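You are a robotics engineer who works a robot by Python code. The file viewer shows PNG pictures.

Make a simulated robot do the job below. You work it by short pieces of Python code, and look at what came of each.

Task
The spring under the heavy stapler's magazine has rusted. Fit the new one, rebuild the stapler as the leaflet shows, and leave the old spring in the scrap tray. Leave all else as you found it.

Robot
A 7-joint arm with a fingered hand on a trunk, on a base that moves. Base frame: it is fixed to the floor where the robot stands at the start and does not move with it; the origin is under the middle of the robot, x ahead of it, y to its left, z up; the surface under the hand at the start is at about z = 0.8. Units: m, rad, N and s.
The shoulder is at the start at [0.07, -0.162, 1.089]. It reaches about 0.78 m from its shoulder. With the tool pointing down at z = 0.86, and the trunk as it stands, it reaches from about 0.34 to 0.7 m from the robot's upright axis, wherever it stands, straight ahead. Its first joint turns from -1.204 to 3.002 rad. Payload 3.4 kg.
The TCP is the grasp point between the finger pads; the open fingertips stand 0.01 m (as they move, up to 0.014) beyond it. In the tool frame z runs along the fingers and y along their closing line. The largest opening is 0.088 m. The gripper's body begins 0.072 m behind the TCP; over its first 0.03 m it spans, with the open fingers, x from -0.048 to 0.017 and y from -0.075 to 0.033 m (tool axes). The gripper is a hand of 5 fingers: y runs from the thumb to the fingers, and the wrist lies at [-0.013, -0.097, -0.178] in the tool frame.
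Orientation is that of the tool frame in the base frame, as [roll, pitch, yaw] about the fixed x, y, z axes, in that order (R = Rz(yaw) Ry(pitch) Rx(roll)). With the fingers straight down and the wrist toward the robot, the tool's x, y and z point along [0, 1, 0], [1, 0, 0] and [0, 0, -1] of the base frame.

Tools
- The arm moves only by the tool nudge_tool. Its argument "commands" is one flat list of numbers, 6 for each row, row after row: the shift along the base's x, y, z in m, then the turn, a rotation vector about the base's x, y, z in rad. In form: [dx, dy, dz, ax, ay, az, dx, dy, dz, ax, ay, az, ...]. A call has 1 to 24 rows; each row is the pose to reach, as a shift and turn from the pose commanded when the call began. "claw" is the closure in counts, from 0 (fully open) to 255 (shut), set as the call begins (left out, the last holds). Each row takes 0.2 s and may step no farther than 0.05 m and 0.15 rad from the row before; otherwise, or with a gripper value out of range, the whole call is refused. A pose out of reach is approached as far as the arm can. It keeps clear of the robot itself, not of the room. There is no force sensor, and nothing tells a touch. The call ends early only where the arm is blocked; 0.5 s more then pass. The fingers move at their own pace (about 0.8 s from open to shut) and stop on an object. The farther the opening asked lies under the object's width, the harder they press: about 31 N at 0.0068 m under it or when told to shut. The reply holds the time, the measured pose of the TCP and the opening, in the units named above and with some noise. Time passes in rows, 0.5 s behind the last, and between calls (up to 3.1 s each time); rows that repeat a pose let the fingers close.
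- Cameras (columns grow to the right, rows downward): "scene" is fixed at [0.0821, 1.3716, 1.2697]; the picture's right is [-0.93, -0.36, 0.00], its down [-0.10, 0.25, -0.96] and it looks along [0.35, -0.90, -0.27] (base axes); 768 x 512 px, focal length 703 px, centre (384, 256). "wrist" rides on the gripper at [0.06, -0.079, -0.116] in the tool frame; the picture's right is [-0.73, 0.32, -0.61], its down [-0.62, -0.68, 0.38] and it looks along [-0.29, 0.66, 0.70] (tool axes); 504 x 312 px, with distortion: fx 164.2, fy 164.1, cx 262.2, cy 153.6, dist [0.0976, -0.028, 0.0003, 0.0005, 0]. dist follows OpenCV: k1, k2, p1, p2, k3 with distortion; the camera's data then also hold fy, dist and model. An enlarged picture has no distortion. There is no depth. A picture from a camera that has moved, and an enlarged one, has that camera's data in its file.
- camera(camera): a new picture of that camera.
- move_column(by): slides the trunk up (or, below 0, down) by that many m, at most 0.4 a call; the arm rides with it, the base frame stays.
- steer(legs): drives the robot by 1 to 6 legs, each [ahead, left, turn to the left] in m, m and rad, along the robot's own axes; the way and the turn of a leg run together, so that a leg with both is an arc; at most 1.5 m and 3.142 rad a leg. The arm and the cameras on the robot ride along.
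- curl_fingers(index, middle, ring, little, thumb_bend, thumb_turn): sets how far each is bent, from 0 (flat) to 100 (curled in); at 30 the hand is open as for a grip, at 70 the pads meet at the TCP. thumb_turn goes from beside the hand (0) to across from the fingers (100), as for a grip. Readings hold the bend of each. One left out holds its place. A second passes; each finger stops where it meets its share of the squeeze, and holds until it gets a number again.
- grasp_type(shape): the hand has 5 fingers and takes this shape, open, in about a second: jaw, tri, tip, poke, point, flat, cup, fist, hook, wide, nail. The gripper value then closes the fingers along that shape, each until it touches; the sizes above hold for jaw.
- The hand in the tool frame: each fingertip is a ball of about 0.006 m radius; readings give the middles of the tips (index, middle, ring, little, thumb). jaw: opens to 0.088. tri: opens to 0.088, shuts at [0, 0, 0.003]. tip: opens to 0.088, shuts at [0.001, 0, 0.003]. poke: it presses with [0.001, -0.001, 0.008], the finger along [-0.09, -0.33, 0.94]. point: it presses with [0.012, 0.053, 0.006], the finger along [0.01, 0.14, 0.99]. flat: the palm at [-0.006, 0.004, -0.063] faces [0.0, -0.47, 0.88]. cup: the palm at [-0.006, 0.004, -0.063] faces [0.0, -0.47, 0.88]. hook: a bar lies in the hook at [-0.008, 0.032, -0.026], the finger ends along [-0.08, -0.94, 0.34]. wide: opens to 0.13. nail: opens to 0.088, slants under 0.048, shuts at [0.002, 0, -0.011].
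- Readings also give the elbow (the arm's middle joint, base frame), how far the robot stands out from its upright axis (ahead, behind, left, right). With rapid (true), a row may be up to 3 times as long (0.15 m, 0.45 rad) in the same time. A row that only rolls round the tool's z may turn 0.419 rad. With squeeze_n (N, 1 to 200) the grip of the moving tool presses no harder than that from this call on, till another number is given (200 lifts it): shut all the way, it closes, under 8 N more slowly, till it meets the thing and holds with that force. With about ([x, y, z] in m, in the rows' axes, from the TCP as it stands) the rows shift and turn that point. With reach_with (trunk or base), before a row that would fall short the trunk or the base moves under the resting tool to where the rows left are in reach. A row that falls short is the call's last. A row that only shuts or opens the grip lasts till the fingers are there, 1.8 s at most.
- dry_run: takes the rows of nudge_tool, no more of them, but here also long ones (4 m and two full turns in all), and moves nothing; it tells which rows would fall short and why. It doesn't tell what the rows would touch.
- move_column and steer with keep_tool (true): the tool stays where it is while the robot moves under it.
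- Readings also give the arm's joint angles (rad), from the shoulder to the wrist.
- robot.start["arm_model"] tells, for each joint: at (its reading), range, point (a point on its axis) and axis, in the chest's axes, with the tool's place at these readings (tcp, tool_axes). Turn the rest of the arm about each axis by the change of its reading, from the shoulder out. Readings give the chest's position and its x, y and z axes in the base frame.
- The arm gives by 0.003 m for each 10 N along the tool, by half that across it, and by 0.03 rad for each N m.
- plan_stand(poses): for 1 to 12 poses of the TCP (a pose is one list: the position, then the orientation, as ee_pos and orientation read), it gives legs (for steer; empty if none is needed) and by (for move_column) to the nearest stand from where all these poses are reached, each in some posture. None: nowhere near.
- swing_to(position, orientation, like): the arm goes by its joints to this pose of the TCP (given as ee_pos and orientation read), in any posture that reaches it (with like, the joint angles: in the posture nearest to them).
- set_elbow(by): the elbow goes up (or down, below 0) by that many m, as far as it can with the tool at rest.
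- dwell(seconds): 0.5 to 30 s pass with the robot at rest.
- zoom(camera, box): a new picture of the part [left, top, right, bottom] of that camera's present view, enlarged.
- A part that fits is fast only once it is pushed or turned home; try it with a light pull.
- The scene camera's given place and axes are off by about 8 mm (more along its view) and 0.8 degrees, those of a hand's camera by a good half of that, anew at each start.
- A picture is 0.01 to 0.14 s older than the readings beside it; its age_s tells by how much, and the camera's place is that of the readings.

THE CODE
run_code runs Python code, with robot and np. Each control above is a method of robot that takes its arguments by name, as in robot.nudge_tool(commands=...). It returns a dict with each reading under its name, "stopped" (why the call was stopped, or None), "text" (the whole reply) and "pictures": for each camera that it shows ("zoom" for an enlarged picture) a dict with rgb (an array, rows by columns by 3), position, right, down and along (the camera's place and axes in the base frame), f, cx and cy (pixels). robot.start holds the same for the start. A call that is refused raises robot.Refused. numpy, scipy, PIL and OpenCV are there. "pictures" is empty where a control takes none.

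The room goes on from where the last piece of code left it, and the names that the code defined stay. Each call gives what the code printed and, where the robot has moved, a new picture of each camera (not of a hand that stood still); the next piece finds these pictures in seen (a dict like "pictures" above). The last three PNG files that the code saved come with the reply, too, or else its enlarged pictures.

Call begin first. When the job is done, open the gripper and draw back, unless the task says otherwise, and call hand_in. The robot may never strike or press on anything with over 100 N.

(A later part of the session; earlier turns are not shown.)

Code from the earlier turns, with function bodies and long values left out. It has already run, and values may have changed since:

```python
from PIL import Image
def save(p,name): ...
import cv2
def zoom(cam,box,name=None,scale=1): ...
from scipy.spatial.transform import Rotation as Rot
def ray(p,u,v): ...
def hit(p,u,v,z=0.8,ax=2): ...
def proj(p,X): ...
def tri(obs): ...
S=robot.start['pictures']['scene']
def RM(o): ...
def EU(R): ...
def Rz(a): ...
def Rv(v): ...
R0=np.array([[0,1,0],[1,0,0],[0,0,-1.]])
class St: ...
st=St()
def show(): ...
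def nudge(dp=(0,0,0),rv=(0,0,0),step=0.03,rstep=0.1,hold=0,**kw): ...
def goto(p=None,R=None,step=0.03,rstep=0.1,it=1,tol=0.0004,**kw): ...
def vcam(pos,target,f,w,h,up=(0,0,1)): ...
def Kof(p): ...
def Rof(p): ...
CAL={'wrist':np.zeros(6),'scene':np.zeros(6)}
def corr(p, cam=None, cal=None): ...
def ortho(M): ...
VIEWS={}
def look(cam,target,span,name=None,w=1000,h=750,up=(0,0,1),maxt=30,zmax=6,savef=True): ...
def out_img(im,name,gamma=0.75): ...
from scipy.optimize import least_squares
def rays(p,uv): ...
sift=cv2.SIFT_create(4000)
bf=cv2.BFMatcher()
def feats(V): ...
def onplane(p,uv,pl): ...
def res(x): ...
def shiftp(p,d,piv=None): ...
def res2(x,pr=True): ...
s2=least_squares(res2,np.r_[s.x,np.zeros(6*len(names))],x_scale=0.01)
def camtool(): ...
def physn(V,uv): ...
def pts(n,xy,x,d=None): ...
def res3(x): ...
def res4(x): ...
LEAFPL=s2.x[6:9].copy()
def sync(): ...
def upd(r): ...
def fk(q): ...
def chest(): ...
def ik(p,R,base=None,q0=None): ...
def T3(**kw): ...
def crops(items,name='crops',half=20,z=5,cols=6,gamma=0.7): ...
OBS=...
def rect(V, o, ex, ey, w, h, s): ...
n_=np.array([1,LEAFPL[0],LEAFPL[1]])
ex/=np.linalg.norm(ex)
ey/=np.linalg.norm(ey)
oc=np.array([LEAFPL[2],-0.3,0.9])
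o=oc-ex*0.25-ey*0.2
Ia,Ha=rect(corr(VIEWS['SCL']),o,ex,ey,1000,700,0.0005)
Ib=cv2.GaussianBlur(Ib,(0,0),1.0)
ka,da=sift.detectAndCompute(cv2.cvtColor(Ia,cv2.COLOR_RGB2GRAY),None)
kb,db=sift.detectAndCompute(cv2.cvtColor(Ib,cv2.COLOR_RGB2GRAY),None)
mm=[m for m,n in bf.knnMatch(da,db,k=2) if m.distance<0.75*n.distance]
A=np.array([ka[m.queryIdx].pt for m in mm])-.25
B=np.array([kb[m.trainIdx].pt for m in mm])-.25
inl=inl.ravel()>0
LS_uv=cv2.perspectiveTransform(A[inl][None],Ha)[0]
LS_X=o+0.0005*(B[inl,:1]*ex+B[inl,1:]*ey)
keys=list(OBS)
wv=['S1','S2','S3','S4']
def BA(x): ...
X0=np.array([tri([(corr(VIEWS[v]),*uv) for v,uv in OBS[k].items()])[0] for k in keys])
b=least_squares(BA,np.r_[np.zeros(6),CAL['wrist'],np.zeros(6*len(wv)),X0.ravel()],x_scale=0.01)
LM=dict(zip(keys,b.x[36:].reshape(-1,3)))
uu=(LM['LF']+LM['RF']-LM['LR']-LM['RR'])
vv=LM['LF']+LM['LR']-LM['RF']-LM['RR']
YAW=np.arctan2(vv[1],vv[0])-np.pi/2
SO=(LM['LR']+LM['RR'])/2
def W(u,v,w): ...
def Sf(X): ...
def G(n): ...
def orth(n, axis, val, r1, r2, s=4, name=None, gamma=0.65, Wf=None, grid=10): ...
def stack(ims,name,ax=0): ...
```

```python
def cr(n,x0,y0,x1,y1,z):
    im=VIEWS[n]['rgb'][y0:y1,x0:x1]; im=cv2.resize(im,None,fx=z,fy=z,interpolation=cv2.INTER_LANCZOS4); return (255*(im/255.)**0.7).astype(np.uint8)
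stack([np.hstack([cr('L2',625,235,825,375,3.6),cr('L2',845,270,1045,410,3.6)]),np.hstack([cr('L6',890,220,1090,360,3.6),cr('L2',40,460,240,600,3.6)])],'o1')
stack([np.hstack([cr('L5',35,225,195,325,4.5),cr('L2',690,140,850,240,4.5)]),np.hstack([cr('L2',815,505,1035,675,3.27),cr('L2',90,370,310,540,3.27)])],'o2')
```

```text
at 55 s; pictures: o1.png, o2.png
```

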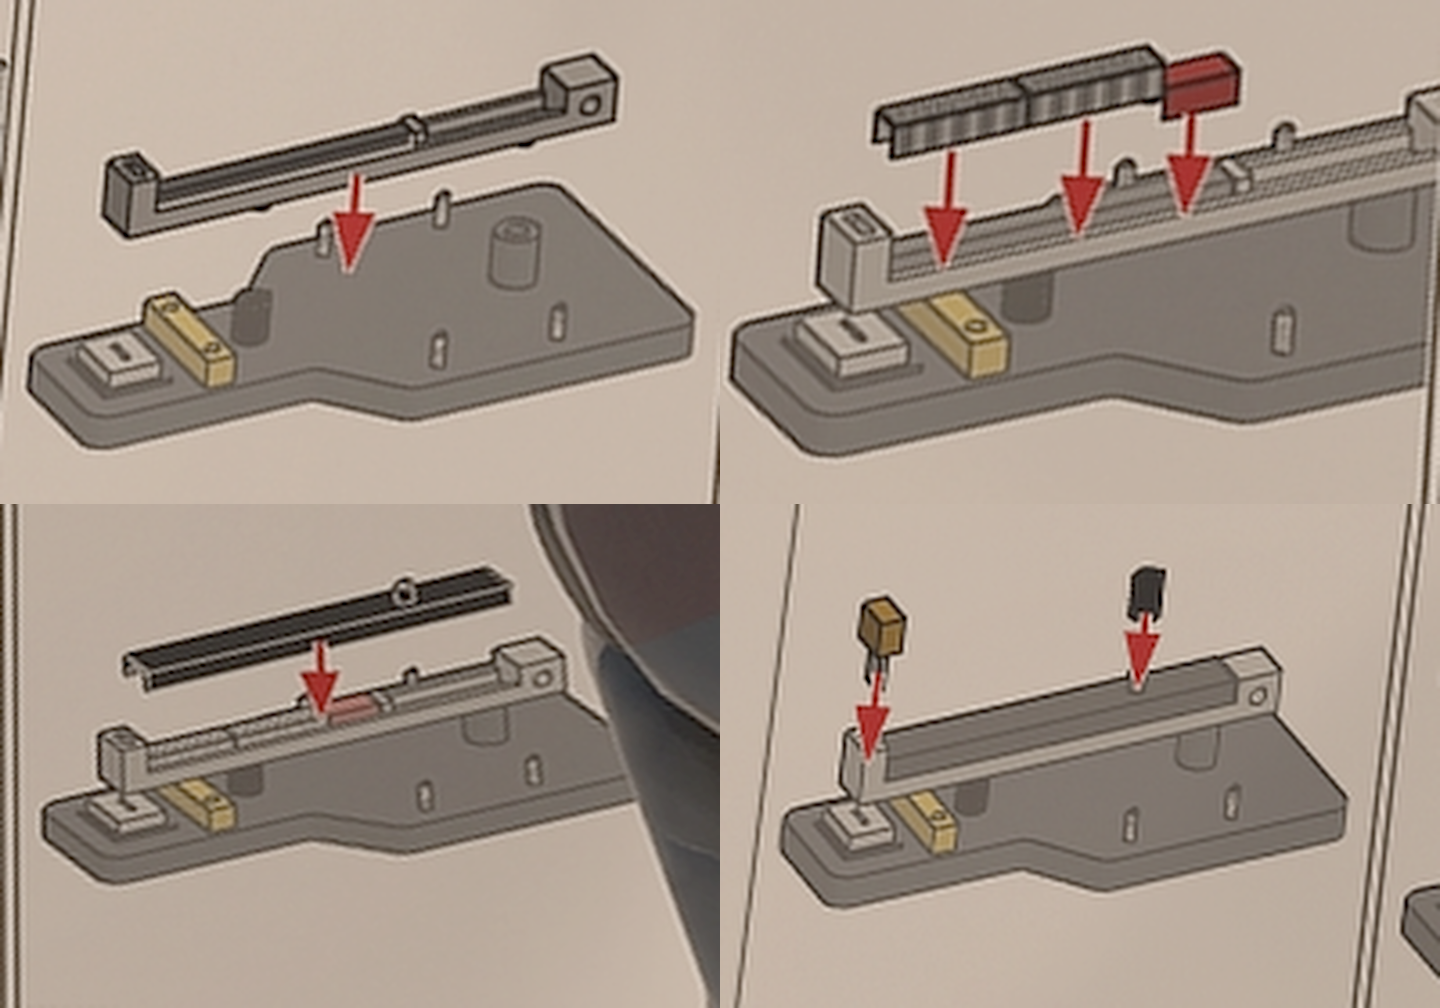

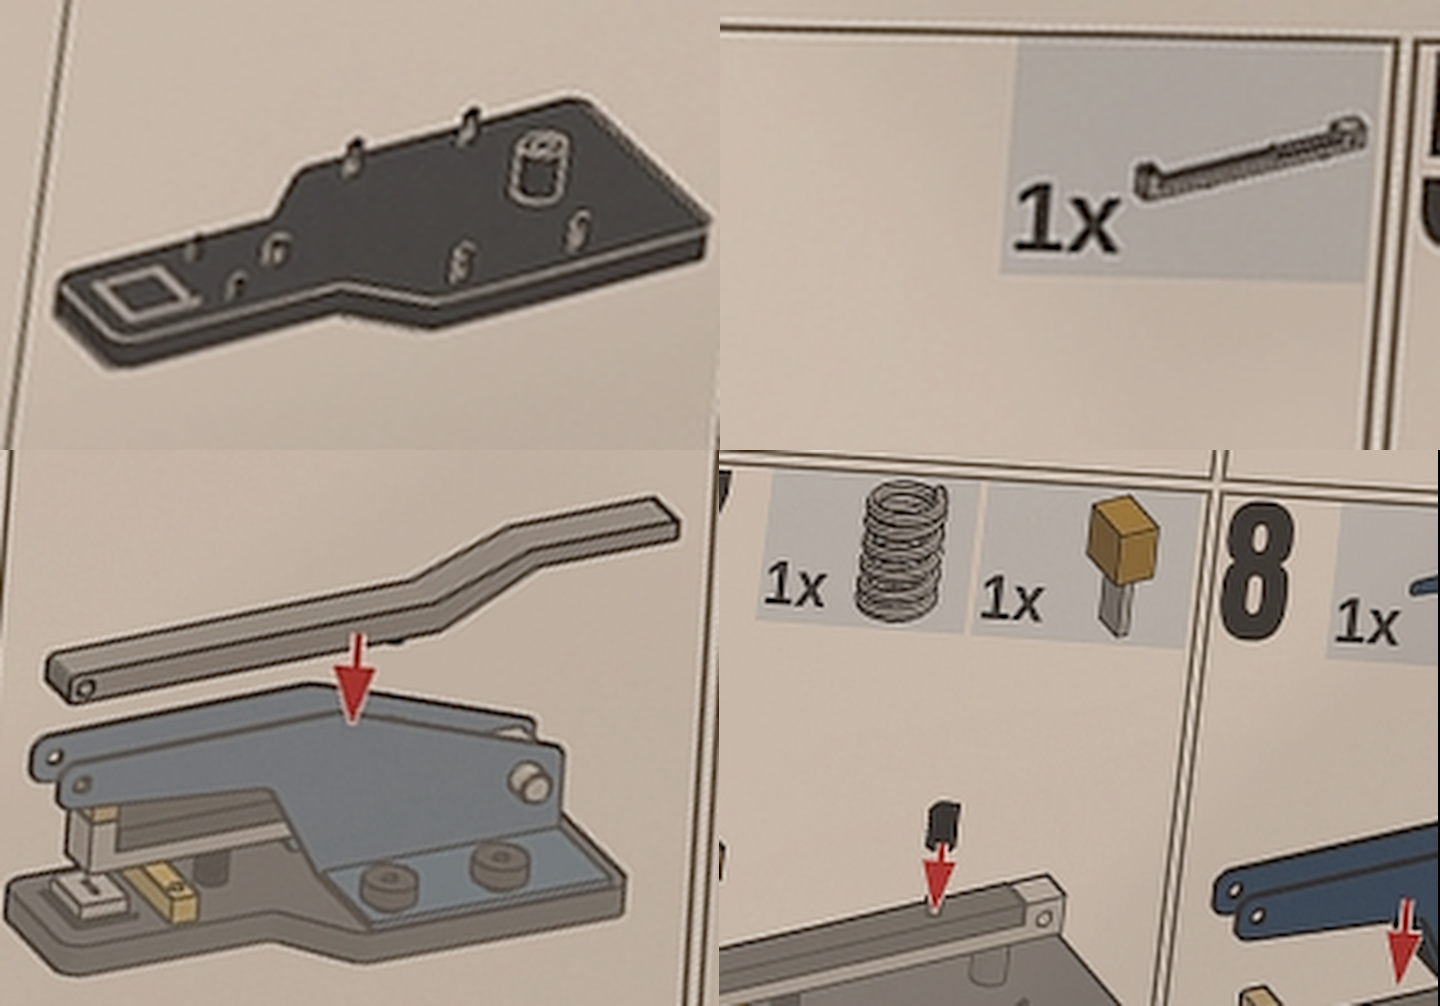

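```python
def toolW(V):
    p,R=V['tool']; return lambda a,b,c: p+R@np.array([b,a,-c])/1000.   # (y, x, -z)
def handpic(name,axis='v',val=0,r1=(-70,70),r2=(-20,110),s=4):
    V=look('scene',st.p+st.R@np.array([0,0,-0.045]),0.19,name,w=800,h=760,maxt=2,savef=False)
    im=orth(name,axis,val,r1,r2,s,Wf=toolW(V))
    for t in V['tips'][[0,1,4]]:
        X=st.p+st.R@t; Wf=toolW(V); o,d=G(name)['position'],None
        d=st.R.T@(X-o); ol=st.R.T@(o-st.p); k=0 if axis=='v' else 1; q=(ol+d*(val/1000-ol[k])/d[k])*1000
        a=q[1] if axis=='v' else q[0]
        cv2.circle(im,(int(round((a-r1[0])*s)),int(round((r2[1]+q[2])*s))),int(6*s),(255,0,0),1)
    return im
goto([0.60,0.50,1.03],Rz(0.5)@R0); show()
ims=[]
for shape,cl in (('tip',190),('tip',245),('tri',190)):
    upd(robot.grasp_type(shape=shape)); nudge(claw=cl); print(shape,cl,st.w,st.r['fingertips'],st.r['bend']); ims.append(handpic('h_%s%d'%(shape,cl),r1=(-60,60)))
goto([0.58,0.45,1.03],Rz(-1.0)@R0); show()
ims2=[]
for shape,cl in (('tip',190),('tip',245),('tri',190)):
    upd(robot.grasp_type(shape=shape)); nudge(claw=cl); ims2.append(handpic('g_%s%d'%(shape,cl),'u',-10,r1=(-70,50)))
stack([np.hstack(ims),np.hstack(ims2)],'o1')
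```

```text
t 57.2 p [0.5992 0.4999 1.0298] rpy [3.141, -0.001, 2.07] w 0.02 q [ 1.653  0.963 -2.101  1.738  1.374 -0.468  0.243] base [0.1091, 0.7701, -0.149] chest z 1.3248
tip 190 0.0199 [[-0.0002, 0.0159, 0.0028], [-0.0075, -0.0036, -0.0393], [-0.0212, -0.006, -0.0456], [-0.0306, -0.0068, -0.0513], [-0.0004, -0.0168, 0.0016]] [60.0, 93.0, 95.0, 96.0, 61.0, 100.0]
tip 245 0.0081 [[0.0006, 0.014, 0.0037], [-0.0075, -0.0036, -0.0393], [-0.0212, -0.006, -0.0456], [-0.0306, -0.0068, -0.0513], [0.0003, -0.0083, 0.0033]] [61.0, 93.0, 95.0, 96.0, 69.0, 100.0]
tri 190 0.0223 [[0.0071, 0.0162, 0.0031], [-0.0076, 0.0172, 0.0032], [-0.0212, -0.006, -0.0456], [-0.0307, -0.0072, -0.0517], [0.0, -0.0176, 0.0018]] [60.0, 60.0, 95.0, 96.0, 60.0, 100.0]
t 72.3 p [0.5803 0.4496 1.0292] rpy [-3.138, 0.0, 0.575] w 0.0223 q [ 1.627  0.819 -2.073  1.868  0.853 -1.401  2.105] base [0.1091, 0.7701, -0.149] chest z 1.3252
at 82 s; pictures: scene, wrist, o1.png
```

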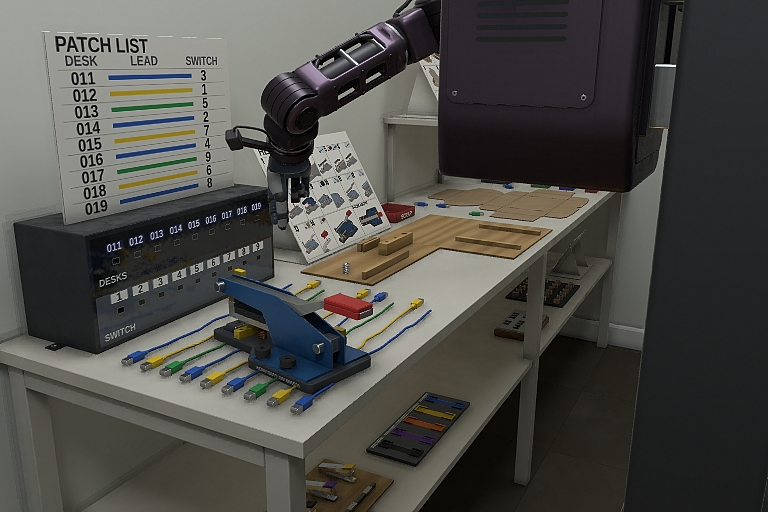

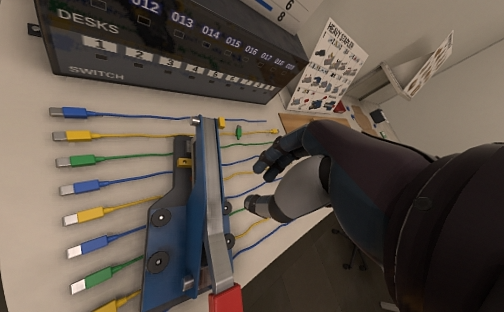

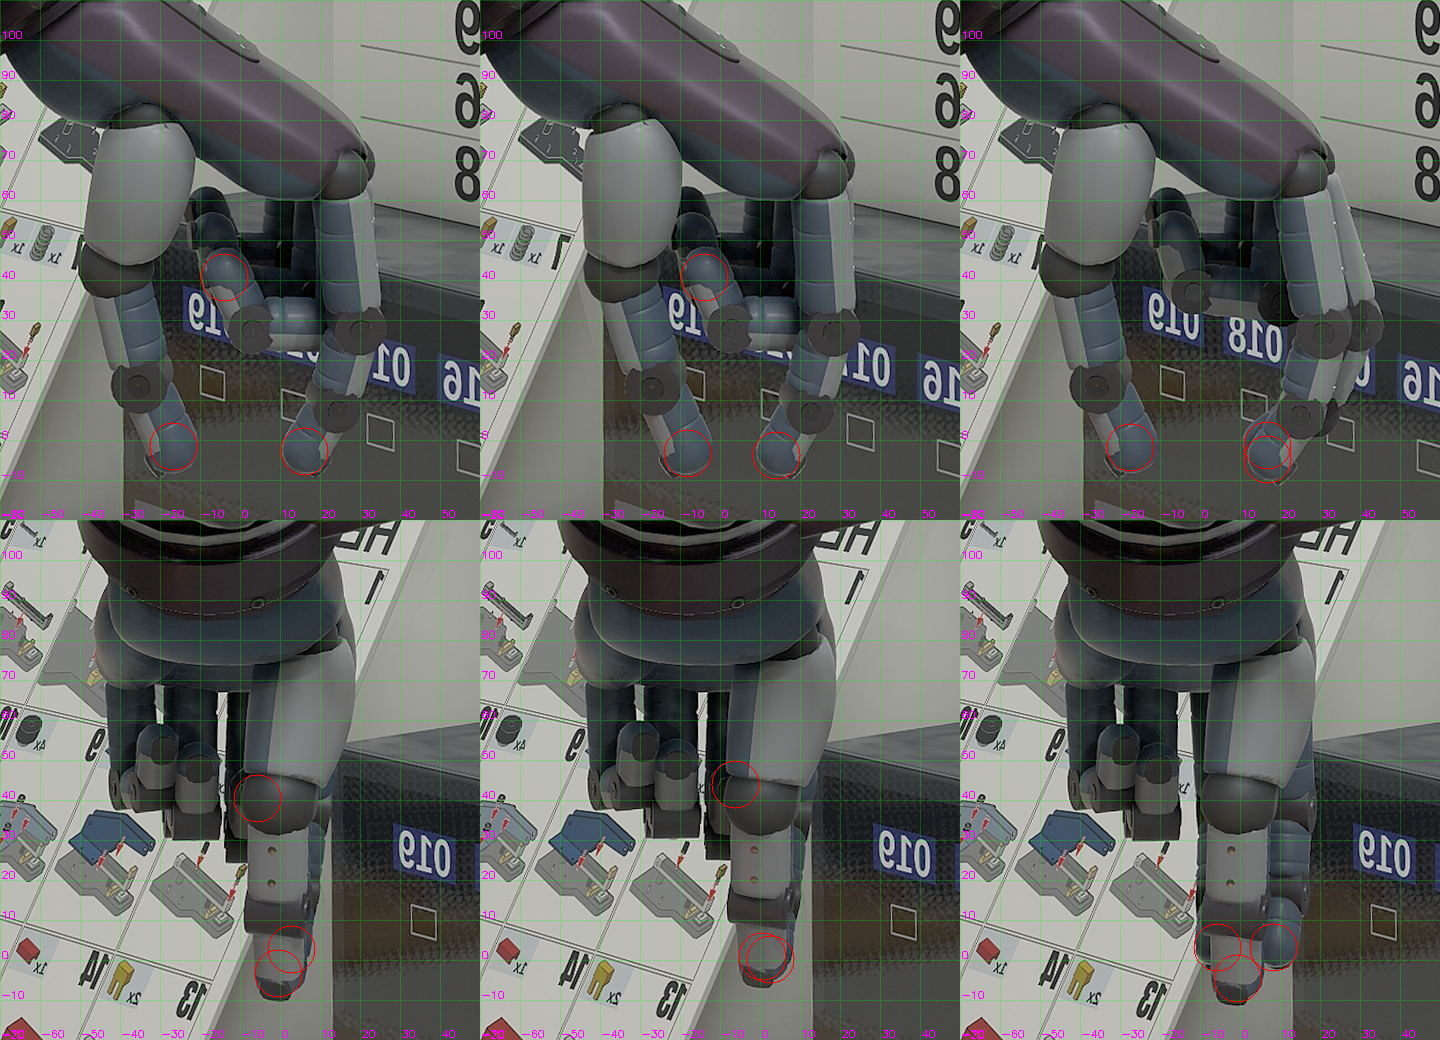

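```python
def tips(): 
    t=np.array(st.r['fingertips'])*1000; return f"w={st.w*1000:.1f} idx={t[0].round(1)} mid={t[1].round(1)} th={t[4].round(1)} bend={st.r['bend']}"
goto([0.58,0.45,1.03],Rz(YAW)@R0)
for shape in ('tip','nail','tri'):
    upd(robot.grasp_type(shape=shape)); print(shape,tips())
    for cl in (150,180,200,215,230,245,255,200):
        t0=st.r['time_s']; nudge(claw=cl); print(' ',cl,tips(),round(st.r['time_s']-t0,1))
```

```text
tip w=82.1 idx=[-0.3 49.2  1.7] mid=[ -7.7  -3.2 -38.3] th=[  0.1 -48.9   1.2] bend=[31.0, 92.0, 95.0, 96.0, 34.0, 100.0]
  150 w=35.1 idx=[ 0.  24.1  2.8] mid=[ -7.4  -2.6 -39.6] th=[ -0.1 -24.1   2.4] bend=[53.0, 93.0, 95.0, 96.0, 54.0, 100.0] 1.8
  180 w=20.0 idx=[ 0.1 18.3  4.1] mid=[ -7.4  -2.6 -39.6] th=[ -0.3 -17.8   2.6] bend=[59.0, 93.0, 95.0, 96.0, 61.0, 100.0] 1.0
  200 w=17.3 idx=[ 0.8 15.9  4.3] mid=[ -7.2  -3.  -38.1] th=[ -0.7 -15.7   3.3] bend=[60.0, 93.0, 95.0, 96.0, 62.0, 100.0] 0.5
  215 w=12.1 idx=[ 0.  13.1  3.5] mid=[ -7.9  -2.5 -39.3] th=[ -0.4 -13.8   3.2] bend=[63.0, 93.0, 95.0, 96.0, 65.0, 100.0] 0.7
  230 w=7.5 idx=[1.4 6.9 2.7] mid=[ -6.4  -3.4 -40.3] th=[ 0.3 -7.7 -0.1] bend=[70.0, 94.0, 96.0, 97.0, 67.0, 100.0] 1.0
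  245 w=6.9 idx=[2.7 3.1 0.5] mid=[ -7.5  -3.5 -41.7] th=[-0.9 -2.9 -0.4] bend=[72.0, 95.0, 97.0, 98.0, 67.0, 100.0] 0.7
  255 w=0.0 idx=[  6.4 -20.3 -10.2] mid=[ -7.3  -1.9 -43.2] th=[-4.4 10.9 -5.9] bend=[81.0, 95.0, 97.0, 98.0, 80.0, 100.0] 1.0
  200 w=18.9 idx=[ 0.2 14.1  3.3] mid=[ -7.2  -3.5 -39.2] th=[  0.1 -15.4   2.8] bend=[61.0, 93.0, 95.0, 97.0, 62.0, 100.0] 1.1
nail w=79.3 idx=[ 0.1 44.7  2.2] mid=[ -8.2  -3.1 -39.6] th=[ -0.1 -49.2   0.2] bend=[33.0, 93.0, 95.0, 96.0, 33.0, 98.0]
  150 w=35.0 idx=[  1.5  22.7 -11.3] mid=[ -7.6  -3.  -40.6] th=[  1.1 -22.9 -12.1] bend=[65.0, 93.0, 95.0, 96.0, 42.0, 100.0] 2.2
  180 w=26.2 idx=[ 2.2 18.4 -9.9] mid=[ -8.1  -3.5 -39.4] th=[  0.6 -19.8 -10.8] bend=[69.0, 93.0, 95.0, 96.0, 50.0, 100.0] 1.2
  200 w=18.9 idx=[  1.9  15.5 -11.9] mid=[ -7.7  -2.9 -40.6] th=[  2.1 -15.8 -12.3] bend=[72.0, 93.0, 95.0, 96.0, 50.0, 100.0] 0.9
  215 w=12.5 idx=[  1.9  12.3 -10.4] mid=[ -7.7  -2.9 -40.6] th=[  2.1 -13.5 -12.4] bend=[73.0, 93.0, 95.0, 96.0, 50.0, 100.0] 0.9
  230 w=6.9 idx=[  2.4   9.4 -10.7] mid=[ -7.7  -2.9 -40.6] th=[  1.8  -9.5 -12.4] bend=[74.0, 93.0, 95.0, 96.0, 50.0, 100.0] 1.0
  245 w=4.1 idx=[ 2.8  8.  -9.7] mid=[ -6.9  -3.6 -38.8] th=[  1.8  -9.5 -12.4] bend=[74.0, 93.0, 95.0, 96.0, 50.0, 100.0] 0.7
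  255 w=0.1 idx=[ 4.3  2.7 -9.9] mid=[ -7.3  -2.6 -41. ] th=[  2.5  -4.8 -11.5] bend=[76.0, 94.0, 96.0, 97.0, 55.0, 100.0] 0.8
  200 w=18.4 idx=[ 1.8 15.3 -9.9] mid=[ -7.5  -4.4 -38.6] th=[  2.2 -15.8 -11.4] bend=[71.0, 93.0, 95.0, 96.0, 50.0, 100.0] 1.0
tri w=81.0 idx=[ 7.3 49.1  1.3] mid=[-9.6 46.2  2.6] th=[ -0.6 -49.6   1.5] bend=[30.0, 33.0, 95.0, 96.0, 35.0, 98.0]
  150 w=34.8 idx=[ 7.1 24.   4.8] mid=[-6.7 24.4  2.9] th=[  0.7 -24.8   2.7] bend=[53.0, 54.0, 95.0, 96.0, 54.0, 100.0] 1.5
  180 w=24.3 idx=[ 7.8 17.8  3.4] mid=[-6.1 19.7  2.5] th=[ -0.7 -17.    1.7] bend=[60.0, 59.0, 95.0, 97.0, 60.0, 100.0] 0.8
  200 w=18.5 idx=[ 7.  15.9  4.7] mid=[-7.5 14.8  3. ] th=[ -0.1 -15.3   2.5] bend=[61.0, 62.0, 95.0, 96.0, 61.0, 100.0] 0.9
  215 w=12.3 idx=[ 6.4 12.1  3.6] mid=[-7.2 12.3  3.3] th=[  0.3 -13.4   2.4] bend=[63.0, 64.0, 95.0, 96.0, 64.0, 100.0] 0.9
  230 w=9.0 idx=[6.9 7.9 2. ] mid=[-8.4  7.1  1.9] th=[-0.1 -5.1  0.5] bend=[69.0, 69.0, 96.0, 97.0, 67.0, 100.0] 1.0
  245 w=3.7 idx=[6.8 7.9 3.1] mid=[-6.9  8.1  3.9] th=[ 0.1 -7.9  1.7] bend=[68.0, 68.0, 95.0, 96.0, 68.0, 100.0] 0.8
  255 w=0.2 idx=[6.3 1.3 3.4] mid=[-6.9  0.6  2. ] th=[0.1 0.  0.4] bend=[71.0, 72.0, 96.0, 97.0, 70.0, 100.0] 0.8
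  200 w=18.6 idx=[ 7.8 14.7  4.2] mid=[-7.4 15.2  3.1] th=[ -0.5 -16.    2.9] bend=[61.0, 61.0, 95.0, 96.0, 61.0, 100.0] 1.1
at 111 s; pictures: scene, wrist
```

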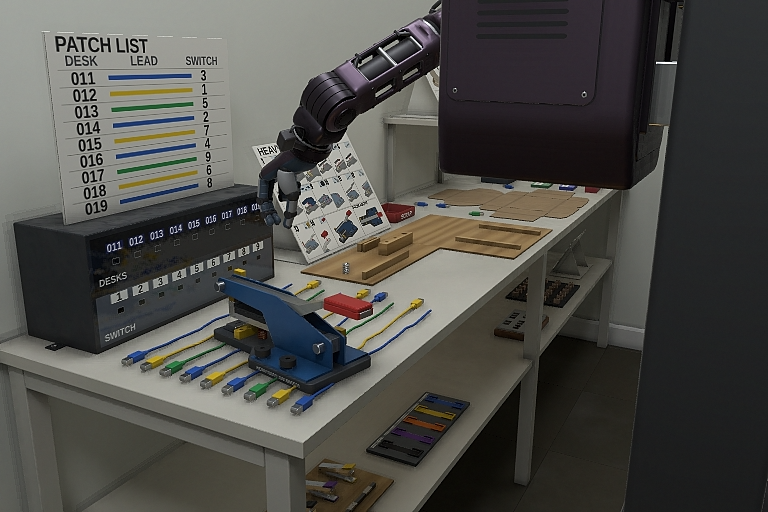

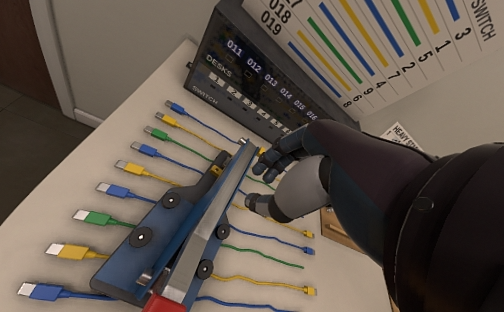

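```python
RS=Rz(YAW)@R0     # tool down, thumb to the stapler's rear
def claw_of(wmm): return int(round(np.clip(255*(1-wmm/88.),0,255)))
upd(robot.grasp_type(shape='tip')); nudge(claw=claw_of(34))
goto(W(190,-120,190),Rz(0.9)@RS); goto(W(200,-100,120),Rz(0.9)@RS); show()
V=look('wrist',W(200,-20,100),0.1,'C1',w=900,h=700,maxt=9)
goto(W(100,-140,190),Rz(0.9)@RS);goto(W(-20,-130,110),Rz(0.9)@RS); show()
V=look('wrist',W(-45,-20,85),0.2,'C2',w=1100,h=900,maxt=12)
```

```text
t 116.9 p [0.653  0.2954 0.9877] rpy [3.135, -0.007, 2.052] w 0.0349 q [ 1.239  0.595 -1.494  0.131  2.32  -1.075 -1.382] base [0.109, 0.7701, -0.149] chest z 1.3235
t 119.7 p [0.4579 0.3447 0.9114] rpy [-3.135, -0.004, 2.122] w 0.0349 q [ 0.897  1.34  -1.621  1.518  2.227 -0.384 -1.143] base [0.1091, 0.7701, -0.149] chest z 1.3248
at 120 s; pictures: scene, wrist, C1.png, C2.png
```

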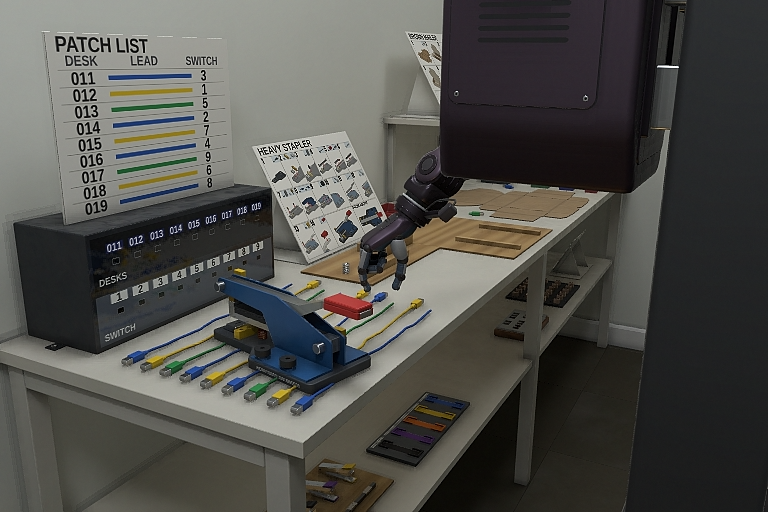

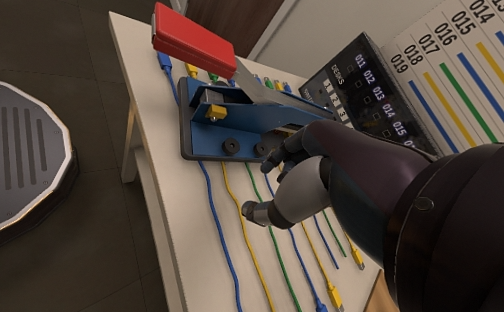

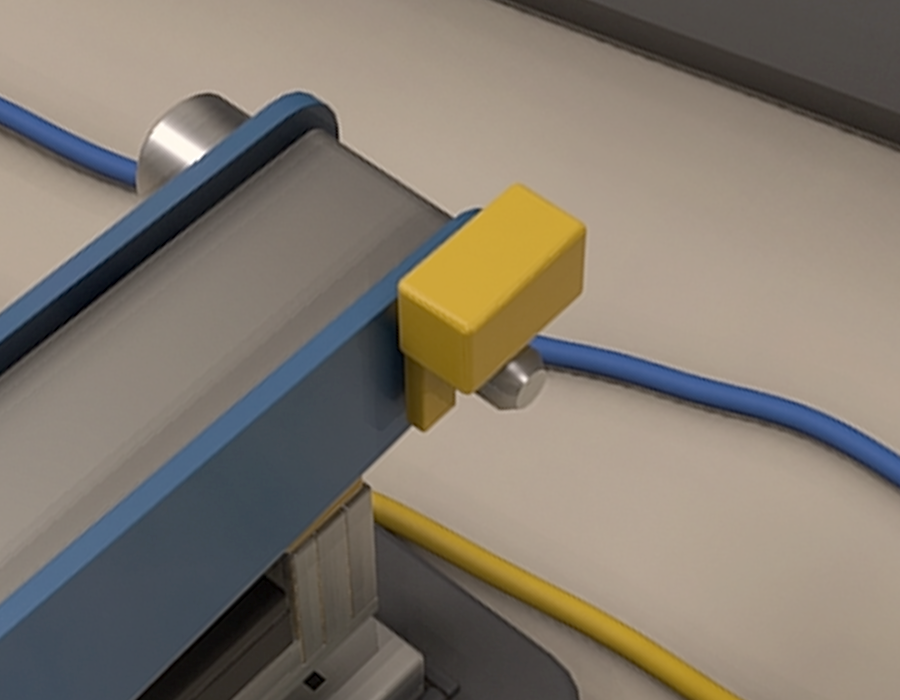

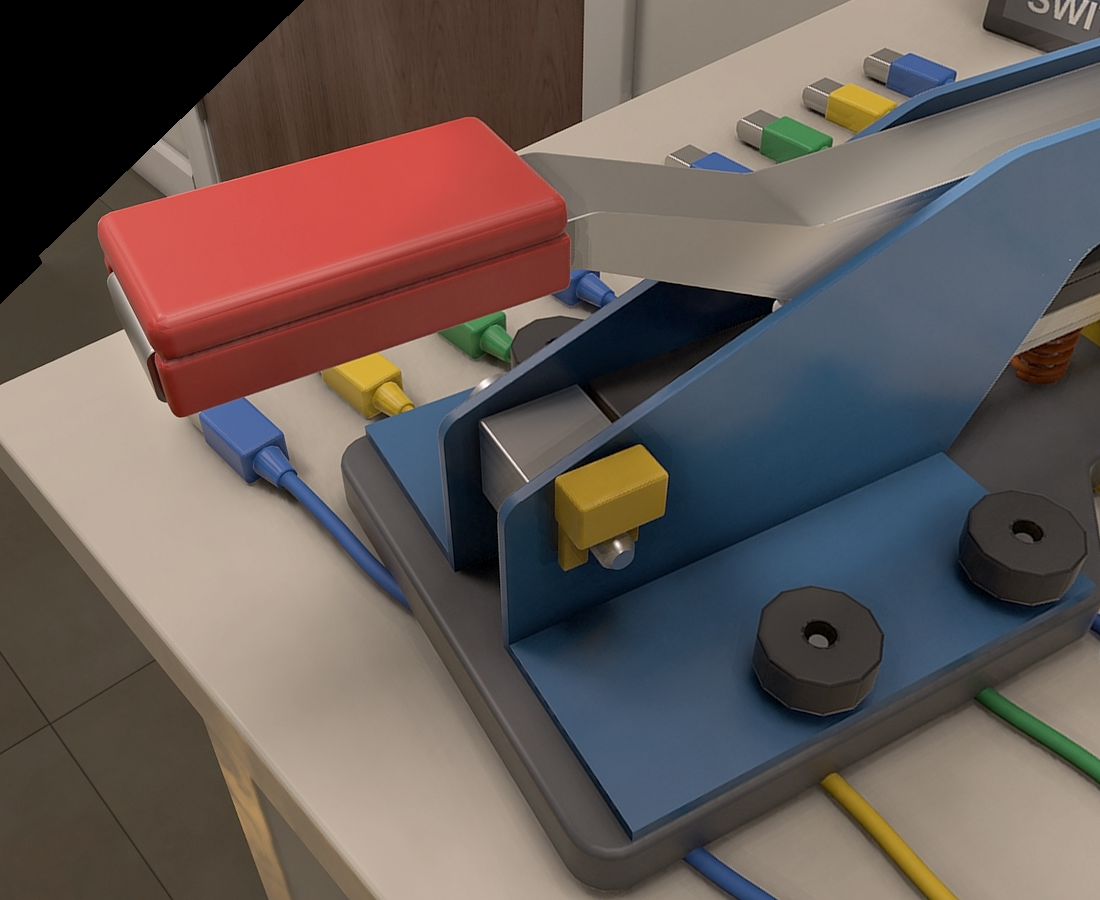

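```python
_goto=goto
class Short(Exception): pass
def goto(p=None,R=None,chk=0.005,**kw):
    p=st.p.copy() if p is None else np.array(p,float); R=st.R.copy() if R is None else R
    r=_goto(p,R,**kw)
    e=np.linalg.norm(st.p-p); er=np.linalg.norm(Rot.from_matrix(R@st.R.T).as_rotvec())
    if chk and (e>chk or er>0.03 or r.get('stopped')):
        print('SHORT',(st.p-p)*1000,er); print(r['text']); raise Short()
    return r
def TS(**kw):
    X,e=tri([(G(k),*v) for k,v in kw.items()]); return Sf(X).round(1),np.round(np.array(e)*1000,2)
for n,k in dict(
 f_rl=dict(C1=(398,285),S2=(1071,402)),f_fl=dict(C1=(518,182),S2=(1143,402)),f_fr=dict(C1=(586,224),S2=(1150,428),S1=(1097,678)),f_rr=dict(C1=(468,331),S2=(1078,428)),
 f_rrb=dict(C1=(468,394),S2=(1072,454)),f_leg=dict(C1=(423,431),S2=(1049,462)),f_pin=dict(C1=(530,385),S2=(1090,469)),
 r_rl=dict(C2=(554,478),S1=(399,398)),r_fl=dict(C2=(642,444),S1=(456,415)),r_fr=dict(C2=(668,475),S1=(446,446)),r_rr=dict(C2=(582,512),S1=(390,428)),
 r_pin=dict(C2=(622,559),S2=(307,510)),
 g_fl=dict(C2=(473,115),SC1=(926,299),S3=(1100,332)),g_rl=dict(C2=(97,218),SC1=(1135,378)),g_rr=dict(C2=(160,322),SC1=(1233,345)),g_fr=dict(C2=(567,197),SC1=(1027,271)),
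 g_rrb=dict(C2=(178,418),SC1=(1234,416)),mag_rl=dict(C2=(481,421),S3=(948,507),S2=(299,401)),mag_fl=dict(C2=(577,385),S2=(366,402)),
 plug=dict(S1=(950,868),S3=(435,193))).items():
    print(n,*TS(**k))
stack([orth('C1','v',-20,(180,225),(75,125),12,grid=5),orth('C2','v',-20,(-60,-10),(30,80),12,grid=5)],'o1',1)
```

```text
f_rl [196.9 -15.4 110.6] [0.19 0.19]
f_fl [214.9 -17.1 113.7] [0.38 0.38]
f_fr [214.2 -27.2 115. ] [0.43 0.04 0.47]
f_rr [196.4 -25.9 111.9] [0.18 0.18]
f_rrb [199.1 -24.   97.7] [0.94 0.94]
f_leg [197.2 -18.6  87.1] [0.56 0.56]
f_pin [203.7 -28.7  97.8] [0.25 0.25]
r_rl [-42.5 -17.7  74.3] [0.22 0.22]
r_fl [-22.6 -16.7  73.3] [0.37 0.37]
r_fr [-22.7 -27.2  73.8] [0.37 0.37]
r_rr [-41.9 -27.9  74.1] [0.54 0.54]
r_pin [-32.  -26.9  53.7] [0.4 0.4]
g_fl [-38.8   8.7 137.5] [ 4.33  9.32 10.84]
g_rl [-105.7   16.9  131.6] [0.86 0.86]
g_rr [-105.   -15.2  132. ] [1.33 1.33]
g_fr [-39.7 -15.3 132.5] [1.09 1.09]
g_rrb [-106.4  -15.5  115. ] [1.22 1.22]
mag_rl [-34.8   7.4  68.4] [ 9.97 14.24  5.21]
mag_fl [-19.6  12.   64.7] [1.01 1.01]
plug [ 260.2 -130.2   10.1] [0.93 0.93]
at 120 s; pictures: o1.png
```

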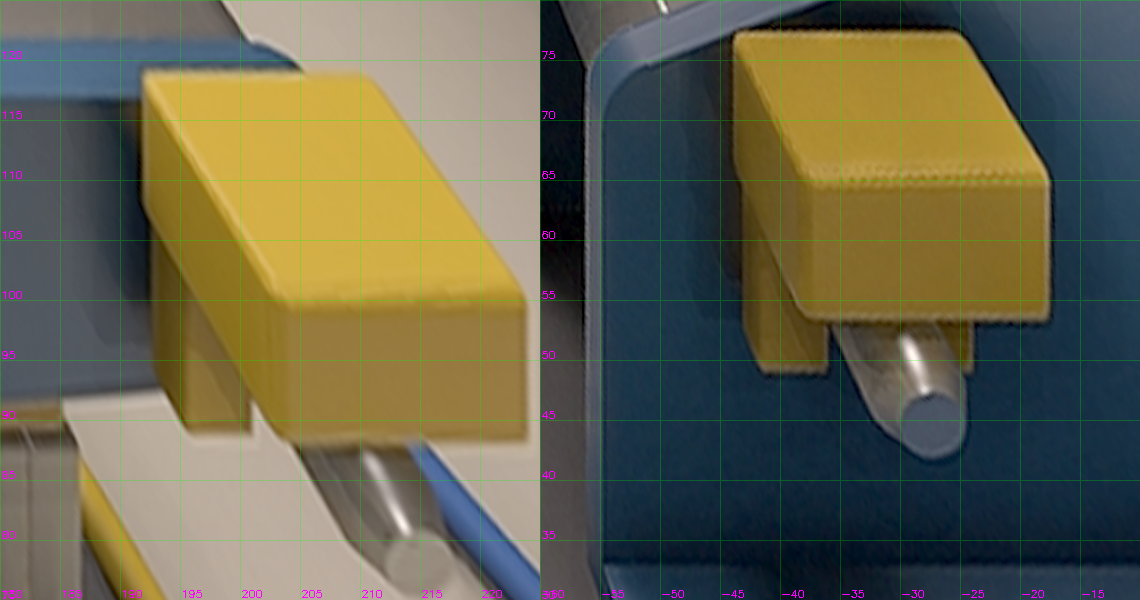

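```python
def box(u0,u1,v0,v1,w0,w1):
    c=[(u,v,w) for u in (u0,u1) for v in (v0,v1) for w in (w0,w1)]
    return [[c[i],c[j]] for i in range(8) for j in range(i+1,8) if bin(i^j).count('1')==1]
def circ(c,r,ax):
    t=np.linspace(0,2*np.pi,37); e=np.eye(3); a,b_=[e[i] for i in range(3) if i!='uvw'.index(ax)]
    return [[tuple(np.array(c)+r*(np.cos(x)*a+np.sin(x)*b_)) for x in t]]
def over(n,lines,cen,span,size=450,Wf=None,gamma=0.7,col=(255,0,255)):
    Wf=Wf or W; V=G(n); c=Wf(*cen); uv=proj(V,c)[0]; z=size/(span/1000*V['f']/np.linalg.norm(c-V['position']))
    A=np.array([[z,0,size/2-z*uv[0]],[0,z,size/2-z*uv[1]]]); im=cv2.warpAffine(V['rgb'],A,(size,size),flags=cv2.INTER_CUBIC)
    im=(255*(im/255.)**gamma).astype(np.uint8)
    for l in lines:
        q=proj(V,[Wf(*x) for x in l])*z+A[:,2]; cv2.polylines(im,[np.round(q*16).astype(np.int32)],False,col,1,cv2.LINE_AA,4)
    if isinstance(n,str): cv2.putText(im,n,(3,13),0,0.45,(0,255,0),1)
    return im
def clipm(u,w): return box(u-10,u+10,-27.5,-16.5,w+8,w+20)+box(u-9,u-3.3,-20,-17,w-7,w+8)+circ((u,-28,w),2.6,'v')+circ((u,28,w),7.5,'v')+circ((u,16,w),7.5,'v')
Lm=clipm(204,97)+clipm(-33,54)
stack([np.hstack([over(n,Lm,(204,-15,105),60,360) for n in ('C1','S1','S3','SC1')]),np.hstack([over(n,Lm,(-33,-15,62),60,360) for n in ('C2','S1','S2','SC1')])],'o1')
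```

```text
at 120 s; pictures: o1.png
```

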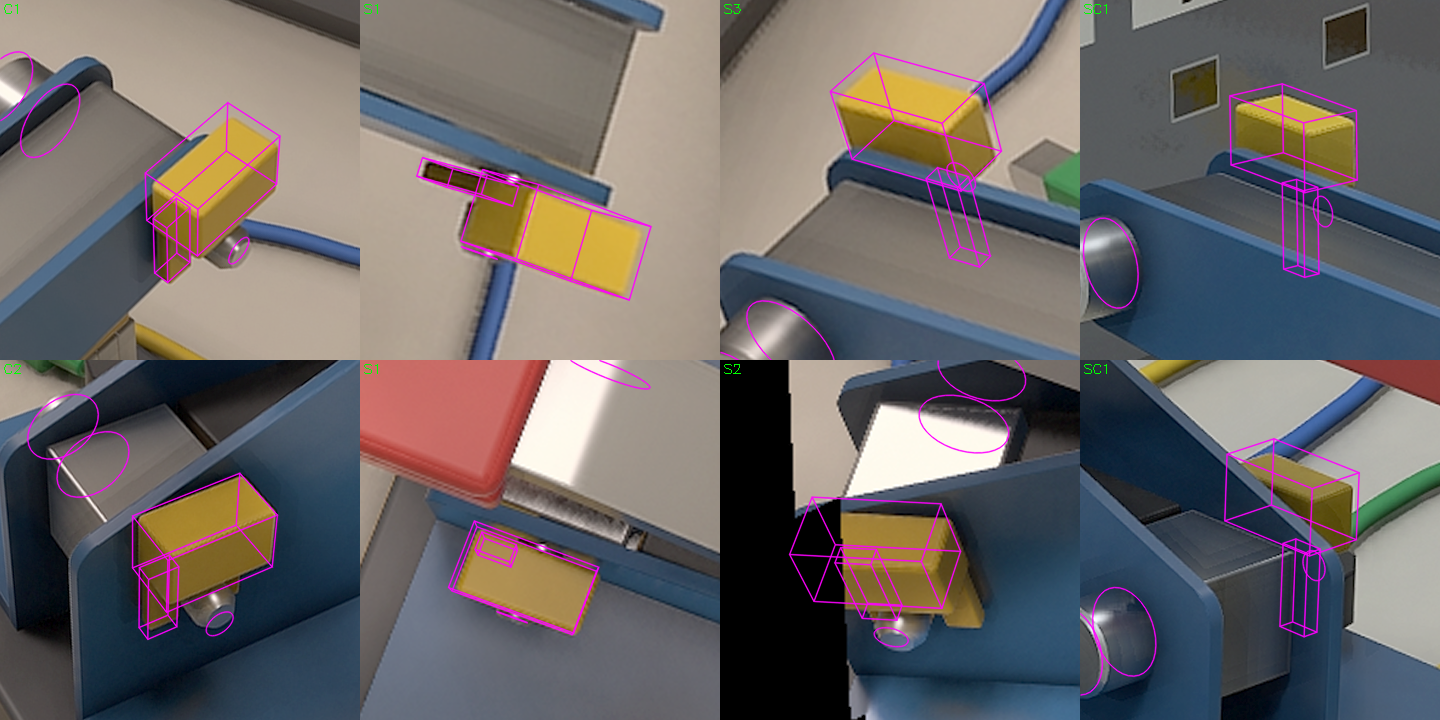

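```python
Sc=corr(S,'scene')
for n,(u,v) in dict(tablecorner=(304,444),tableedge=(544,245),tableedge2=(612,190),tleft=(2,350),switch1=(100,353),switch2=(274,279),leaf1=(312,264),leaf2=(390,228),tray=(398,222)).items():
    X=hit(Sc,u,v); print(n,X,Sf(X).round(0))
goto(W(0,-130,220),Rz(0.5)@RS)
goto([0.58,0.40,1.04],Rz(-0.149)@R0)
def drive(x,y,h,**kw):
    bx,by,bh=st.r['robot x, y, heading']; d=Rz(-bh)@np.array([x-bx,y-by,0]); dh=h-bh
    if abs(dh)>1e-3:  # legs are arcs: undo the curl
        s_,c_=np.sin(dh)/dh,(1-np.cos(dh))/dh; d[:2]=np.linalg.solve([[s_,-c_],[c_,s_]],d[:2])
    return upd(robot.steer(legs=[[float(d[0]),float(d[1]),float(dh)]],**kw))
drive(0.08,0.15,-0.128); show()
goto([0.62,-0.17,0.97],Rz(-0.128)@R0); show()
V=look('wrist',[0.66,-0.12,0.8],0.42,'B1',w=1300,h=900,maxt=16)
```

```text
tablecorner [0.441  0.6598 0.8   ] [-147.  160.    0.]
tableedge [ 0.2997 -0.4519  0.8   ] [ 104. -932.    0.]
tableedge2 [ 0.1782 -1.3653  0.8   ] [  304. -1832.     0.]
tleft [1.0339 0.5785 0.8   ] [438. 288.   0.]
switch1 [0.877  0.5292 0.8   ] [308. 188.   0.]
switch2 [0.8088 0.0721 0.8   ] [ 401. -265.    0.]
leaf1 [ 0.783  -0.0635  0.8   ] [ 424. -401.    0.]
leaf2 [ 0.7369 -0.4742  0.8   ] [ 522. -803.    0.]
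tray [ 0.7409 -0.5546  0.8   ] [ 553. -877.    0.]
t 127.2 p [ 0.5629 -0.2063  1.0395] rpy [3.138, -0.006, 1.453] w 0.0349 q [ 1.243  1.189 -1.531  1.831  0.881 -0.869  0.89 ] base [0.0773, 0.1489, -0.126] chest z 1.3252
t 128.5 p [ 0.6187 -0.1703  0.9702] rpy [-3.139, -0.001, 1.444] w 0.0349 q [ 1.138  0.913 -1.536  1.529  0.77  -0.796  0.949] base [0.0773, 0.1489, -0.126] chest z 1.3262
at 129 s; pictures: scene, wrist, B1.png
```

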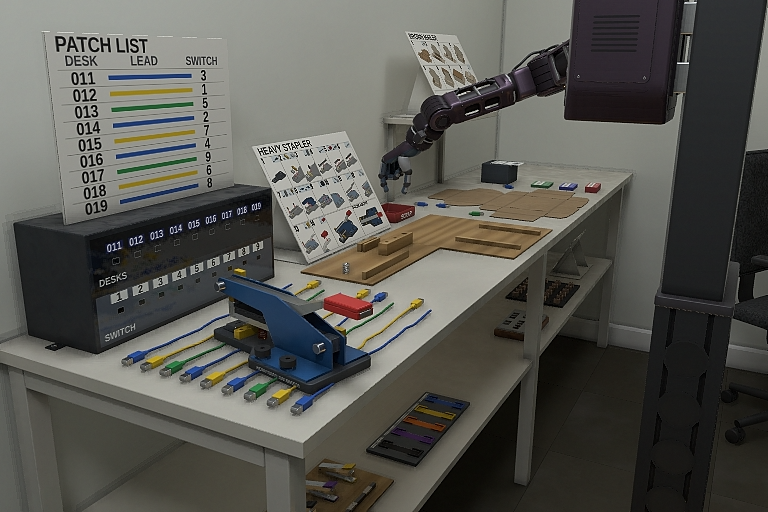

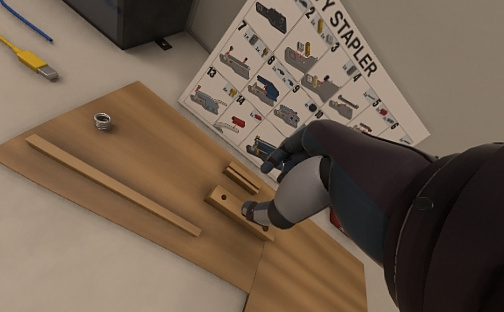

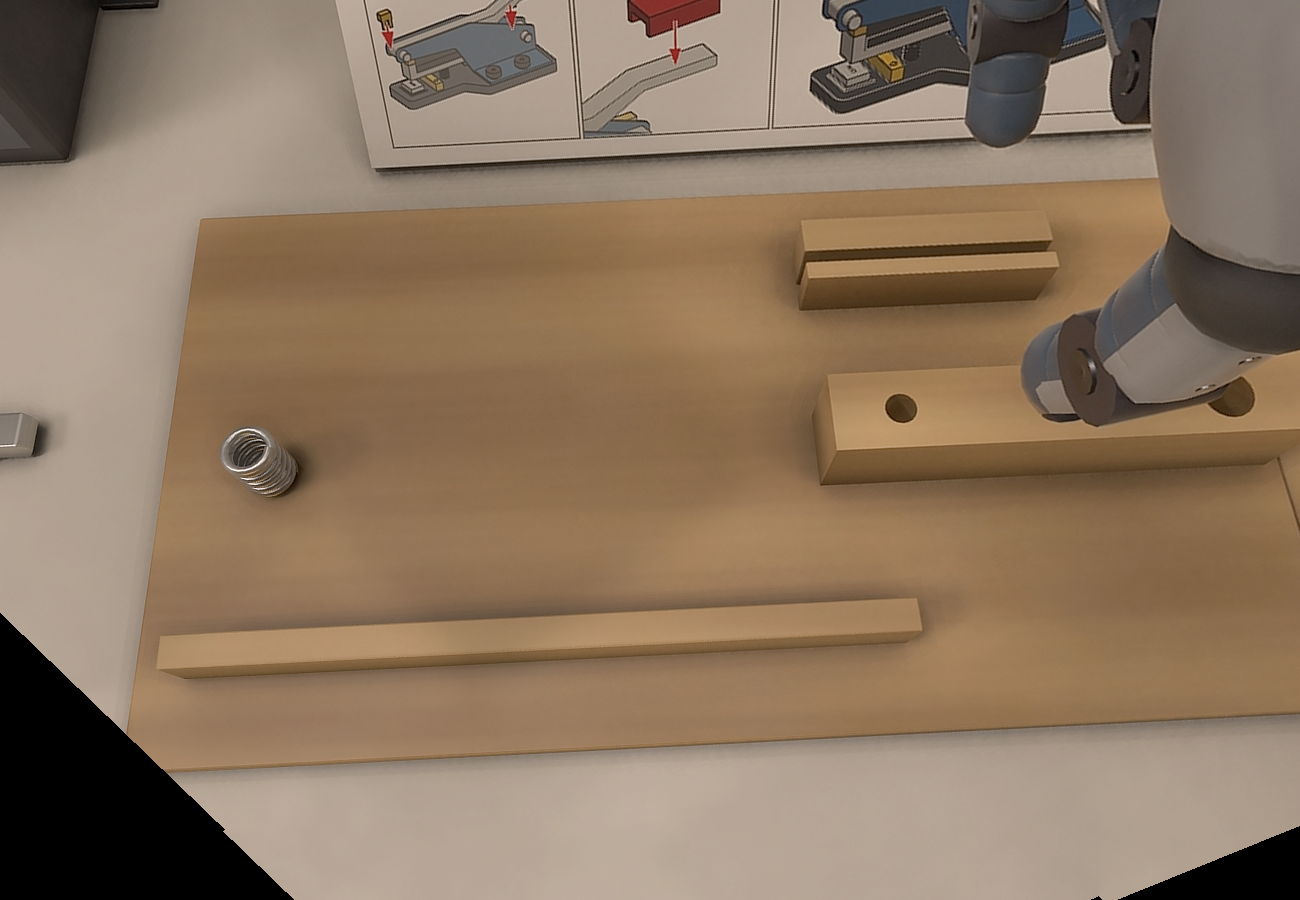

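```python
goto([0.66,-0.32,0.96],Rz(0.2)@R0); show()
V=look('wrist',[0.67,-0.23,0.82],0.26,'B2',w=1200,h=900,maxt=12,up=(1,0,0))
goto([0.47,-0.48,1.02],Rz(-0.128)@R0); show()
V=look('wrist',[0.5,-0.47,0.8],0.6,'B3',w=1200,h=900,maxt=14,up=(1,0,0))
V=look('scene',[0.58,-0.25,0.81],0.62,'SCB',w=1500,h=600,maxt=6)
```

```text
t 130.5 p [ 0.6596 -0.3161  0.96  ] rpy [3.141, -0.004, 1.756] w 0.0349 q [ 1.157  0.565 -1.218  0.183  1.962 -0.826 -1.028] base [0.0773, 0.1489, -0.126] chest z 1.327
t 133.0 p [ 0.4678 -0.4773  1.021 ] rpy [-3.138, 0.001, 1.442] w 0.0349 q [ 0.899  1.365 -1.197  0.991  1.995 -0.691 -0.625] base [0.0773, 0.1489, -0.126] chest z 1.3263
at 133 s; pictures: scene, wrist, B2.png, B3.png, SCB.png
```

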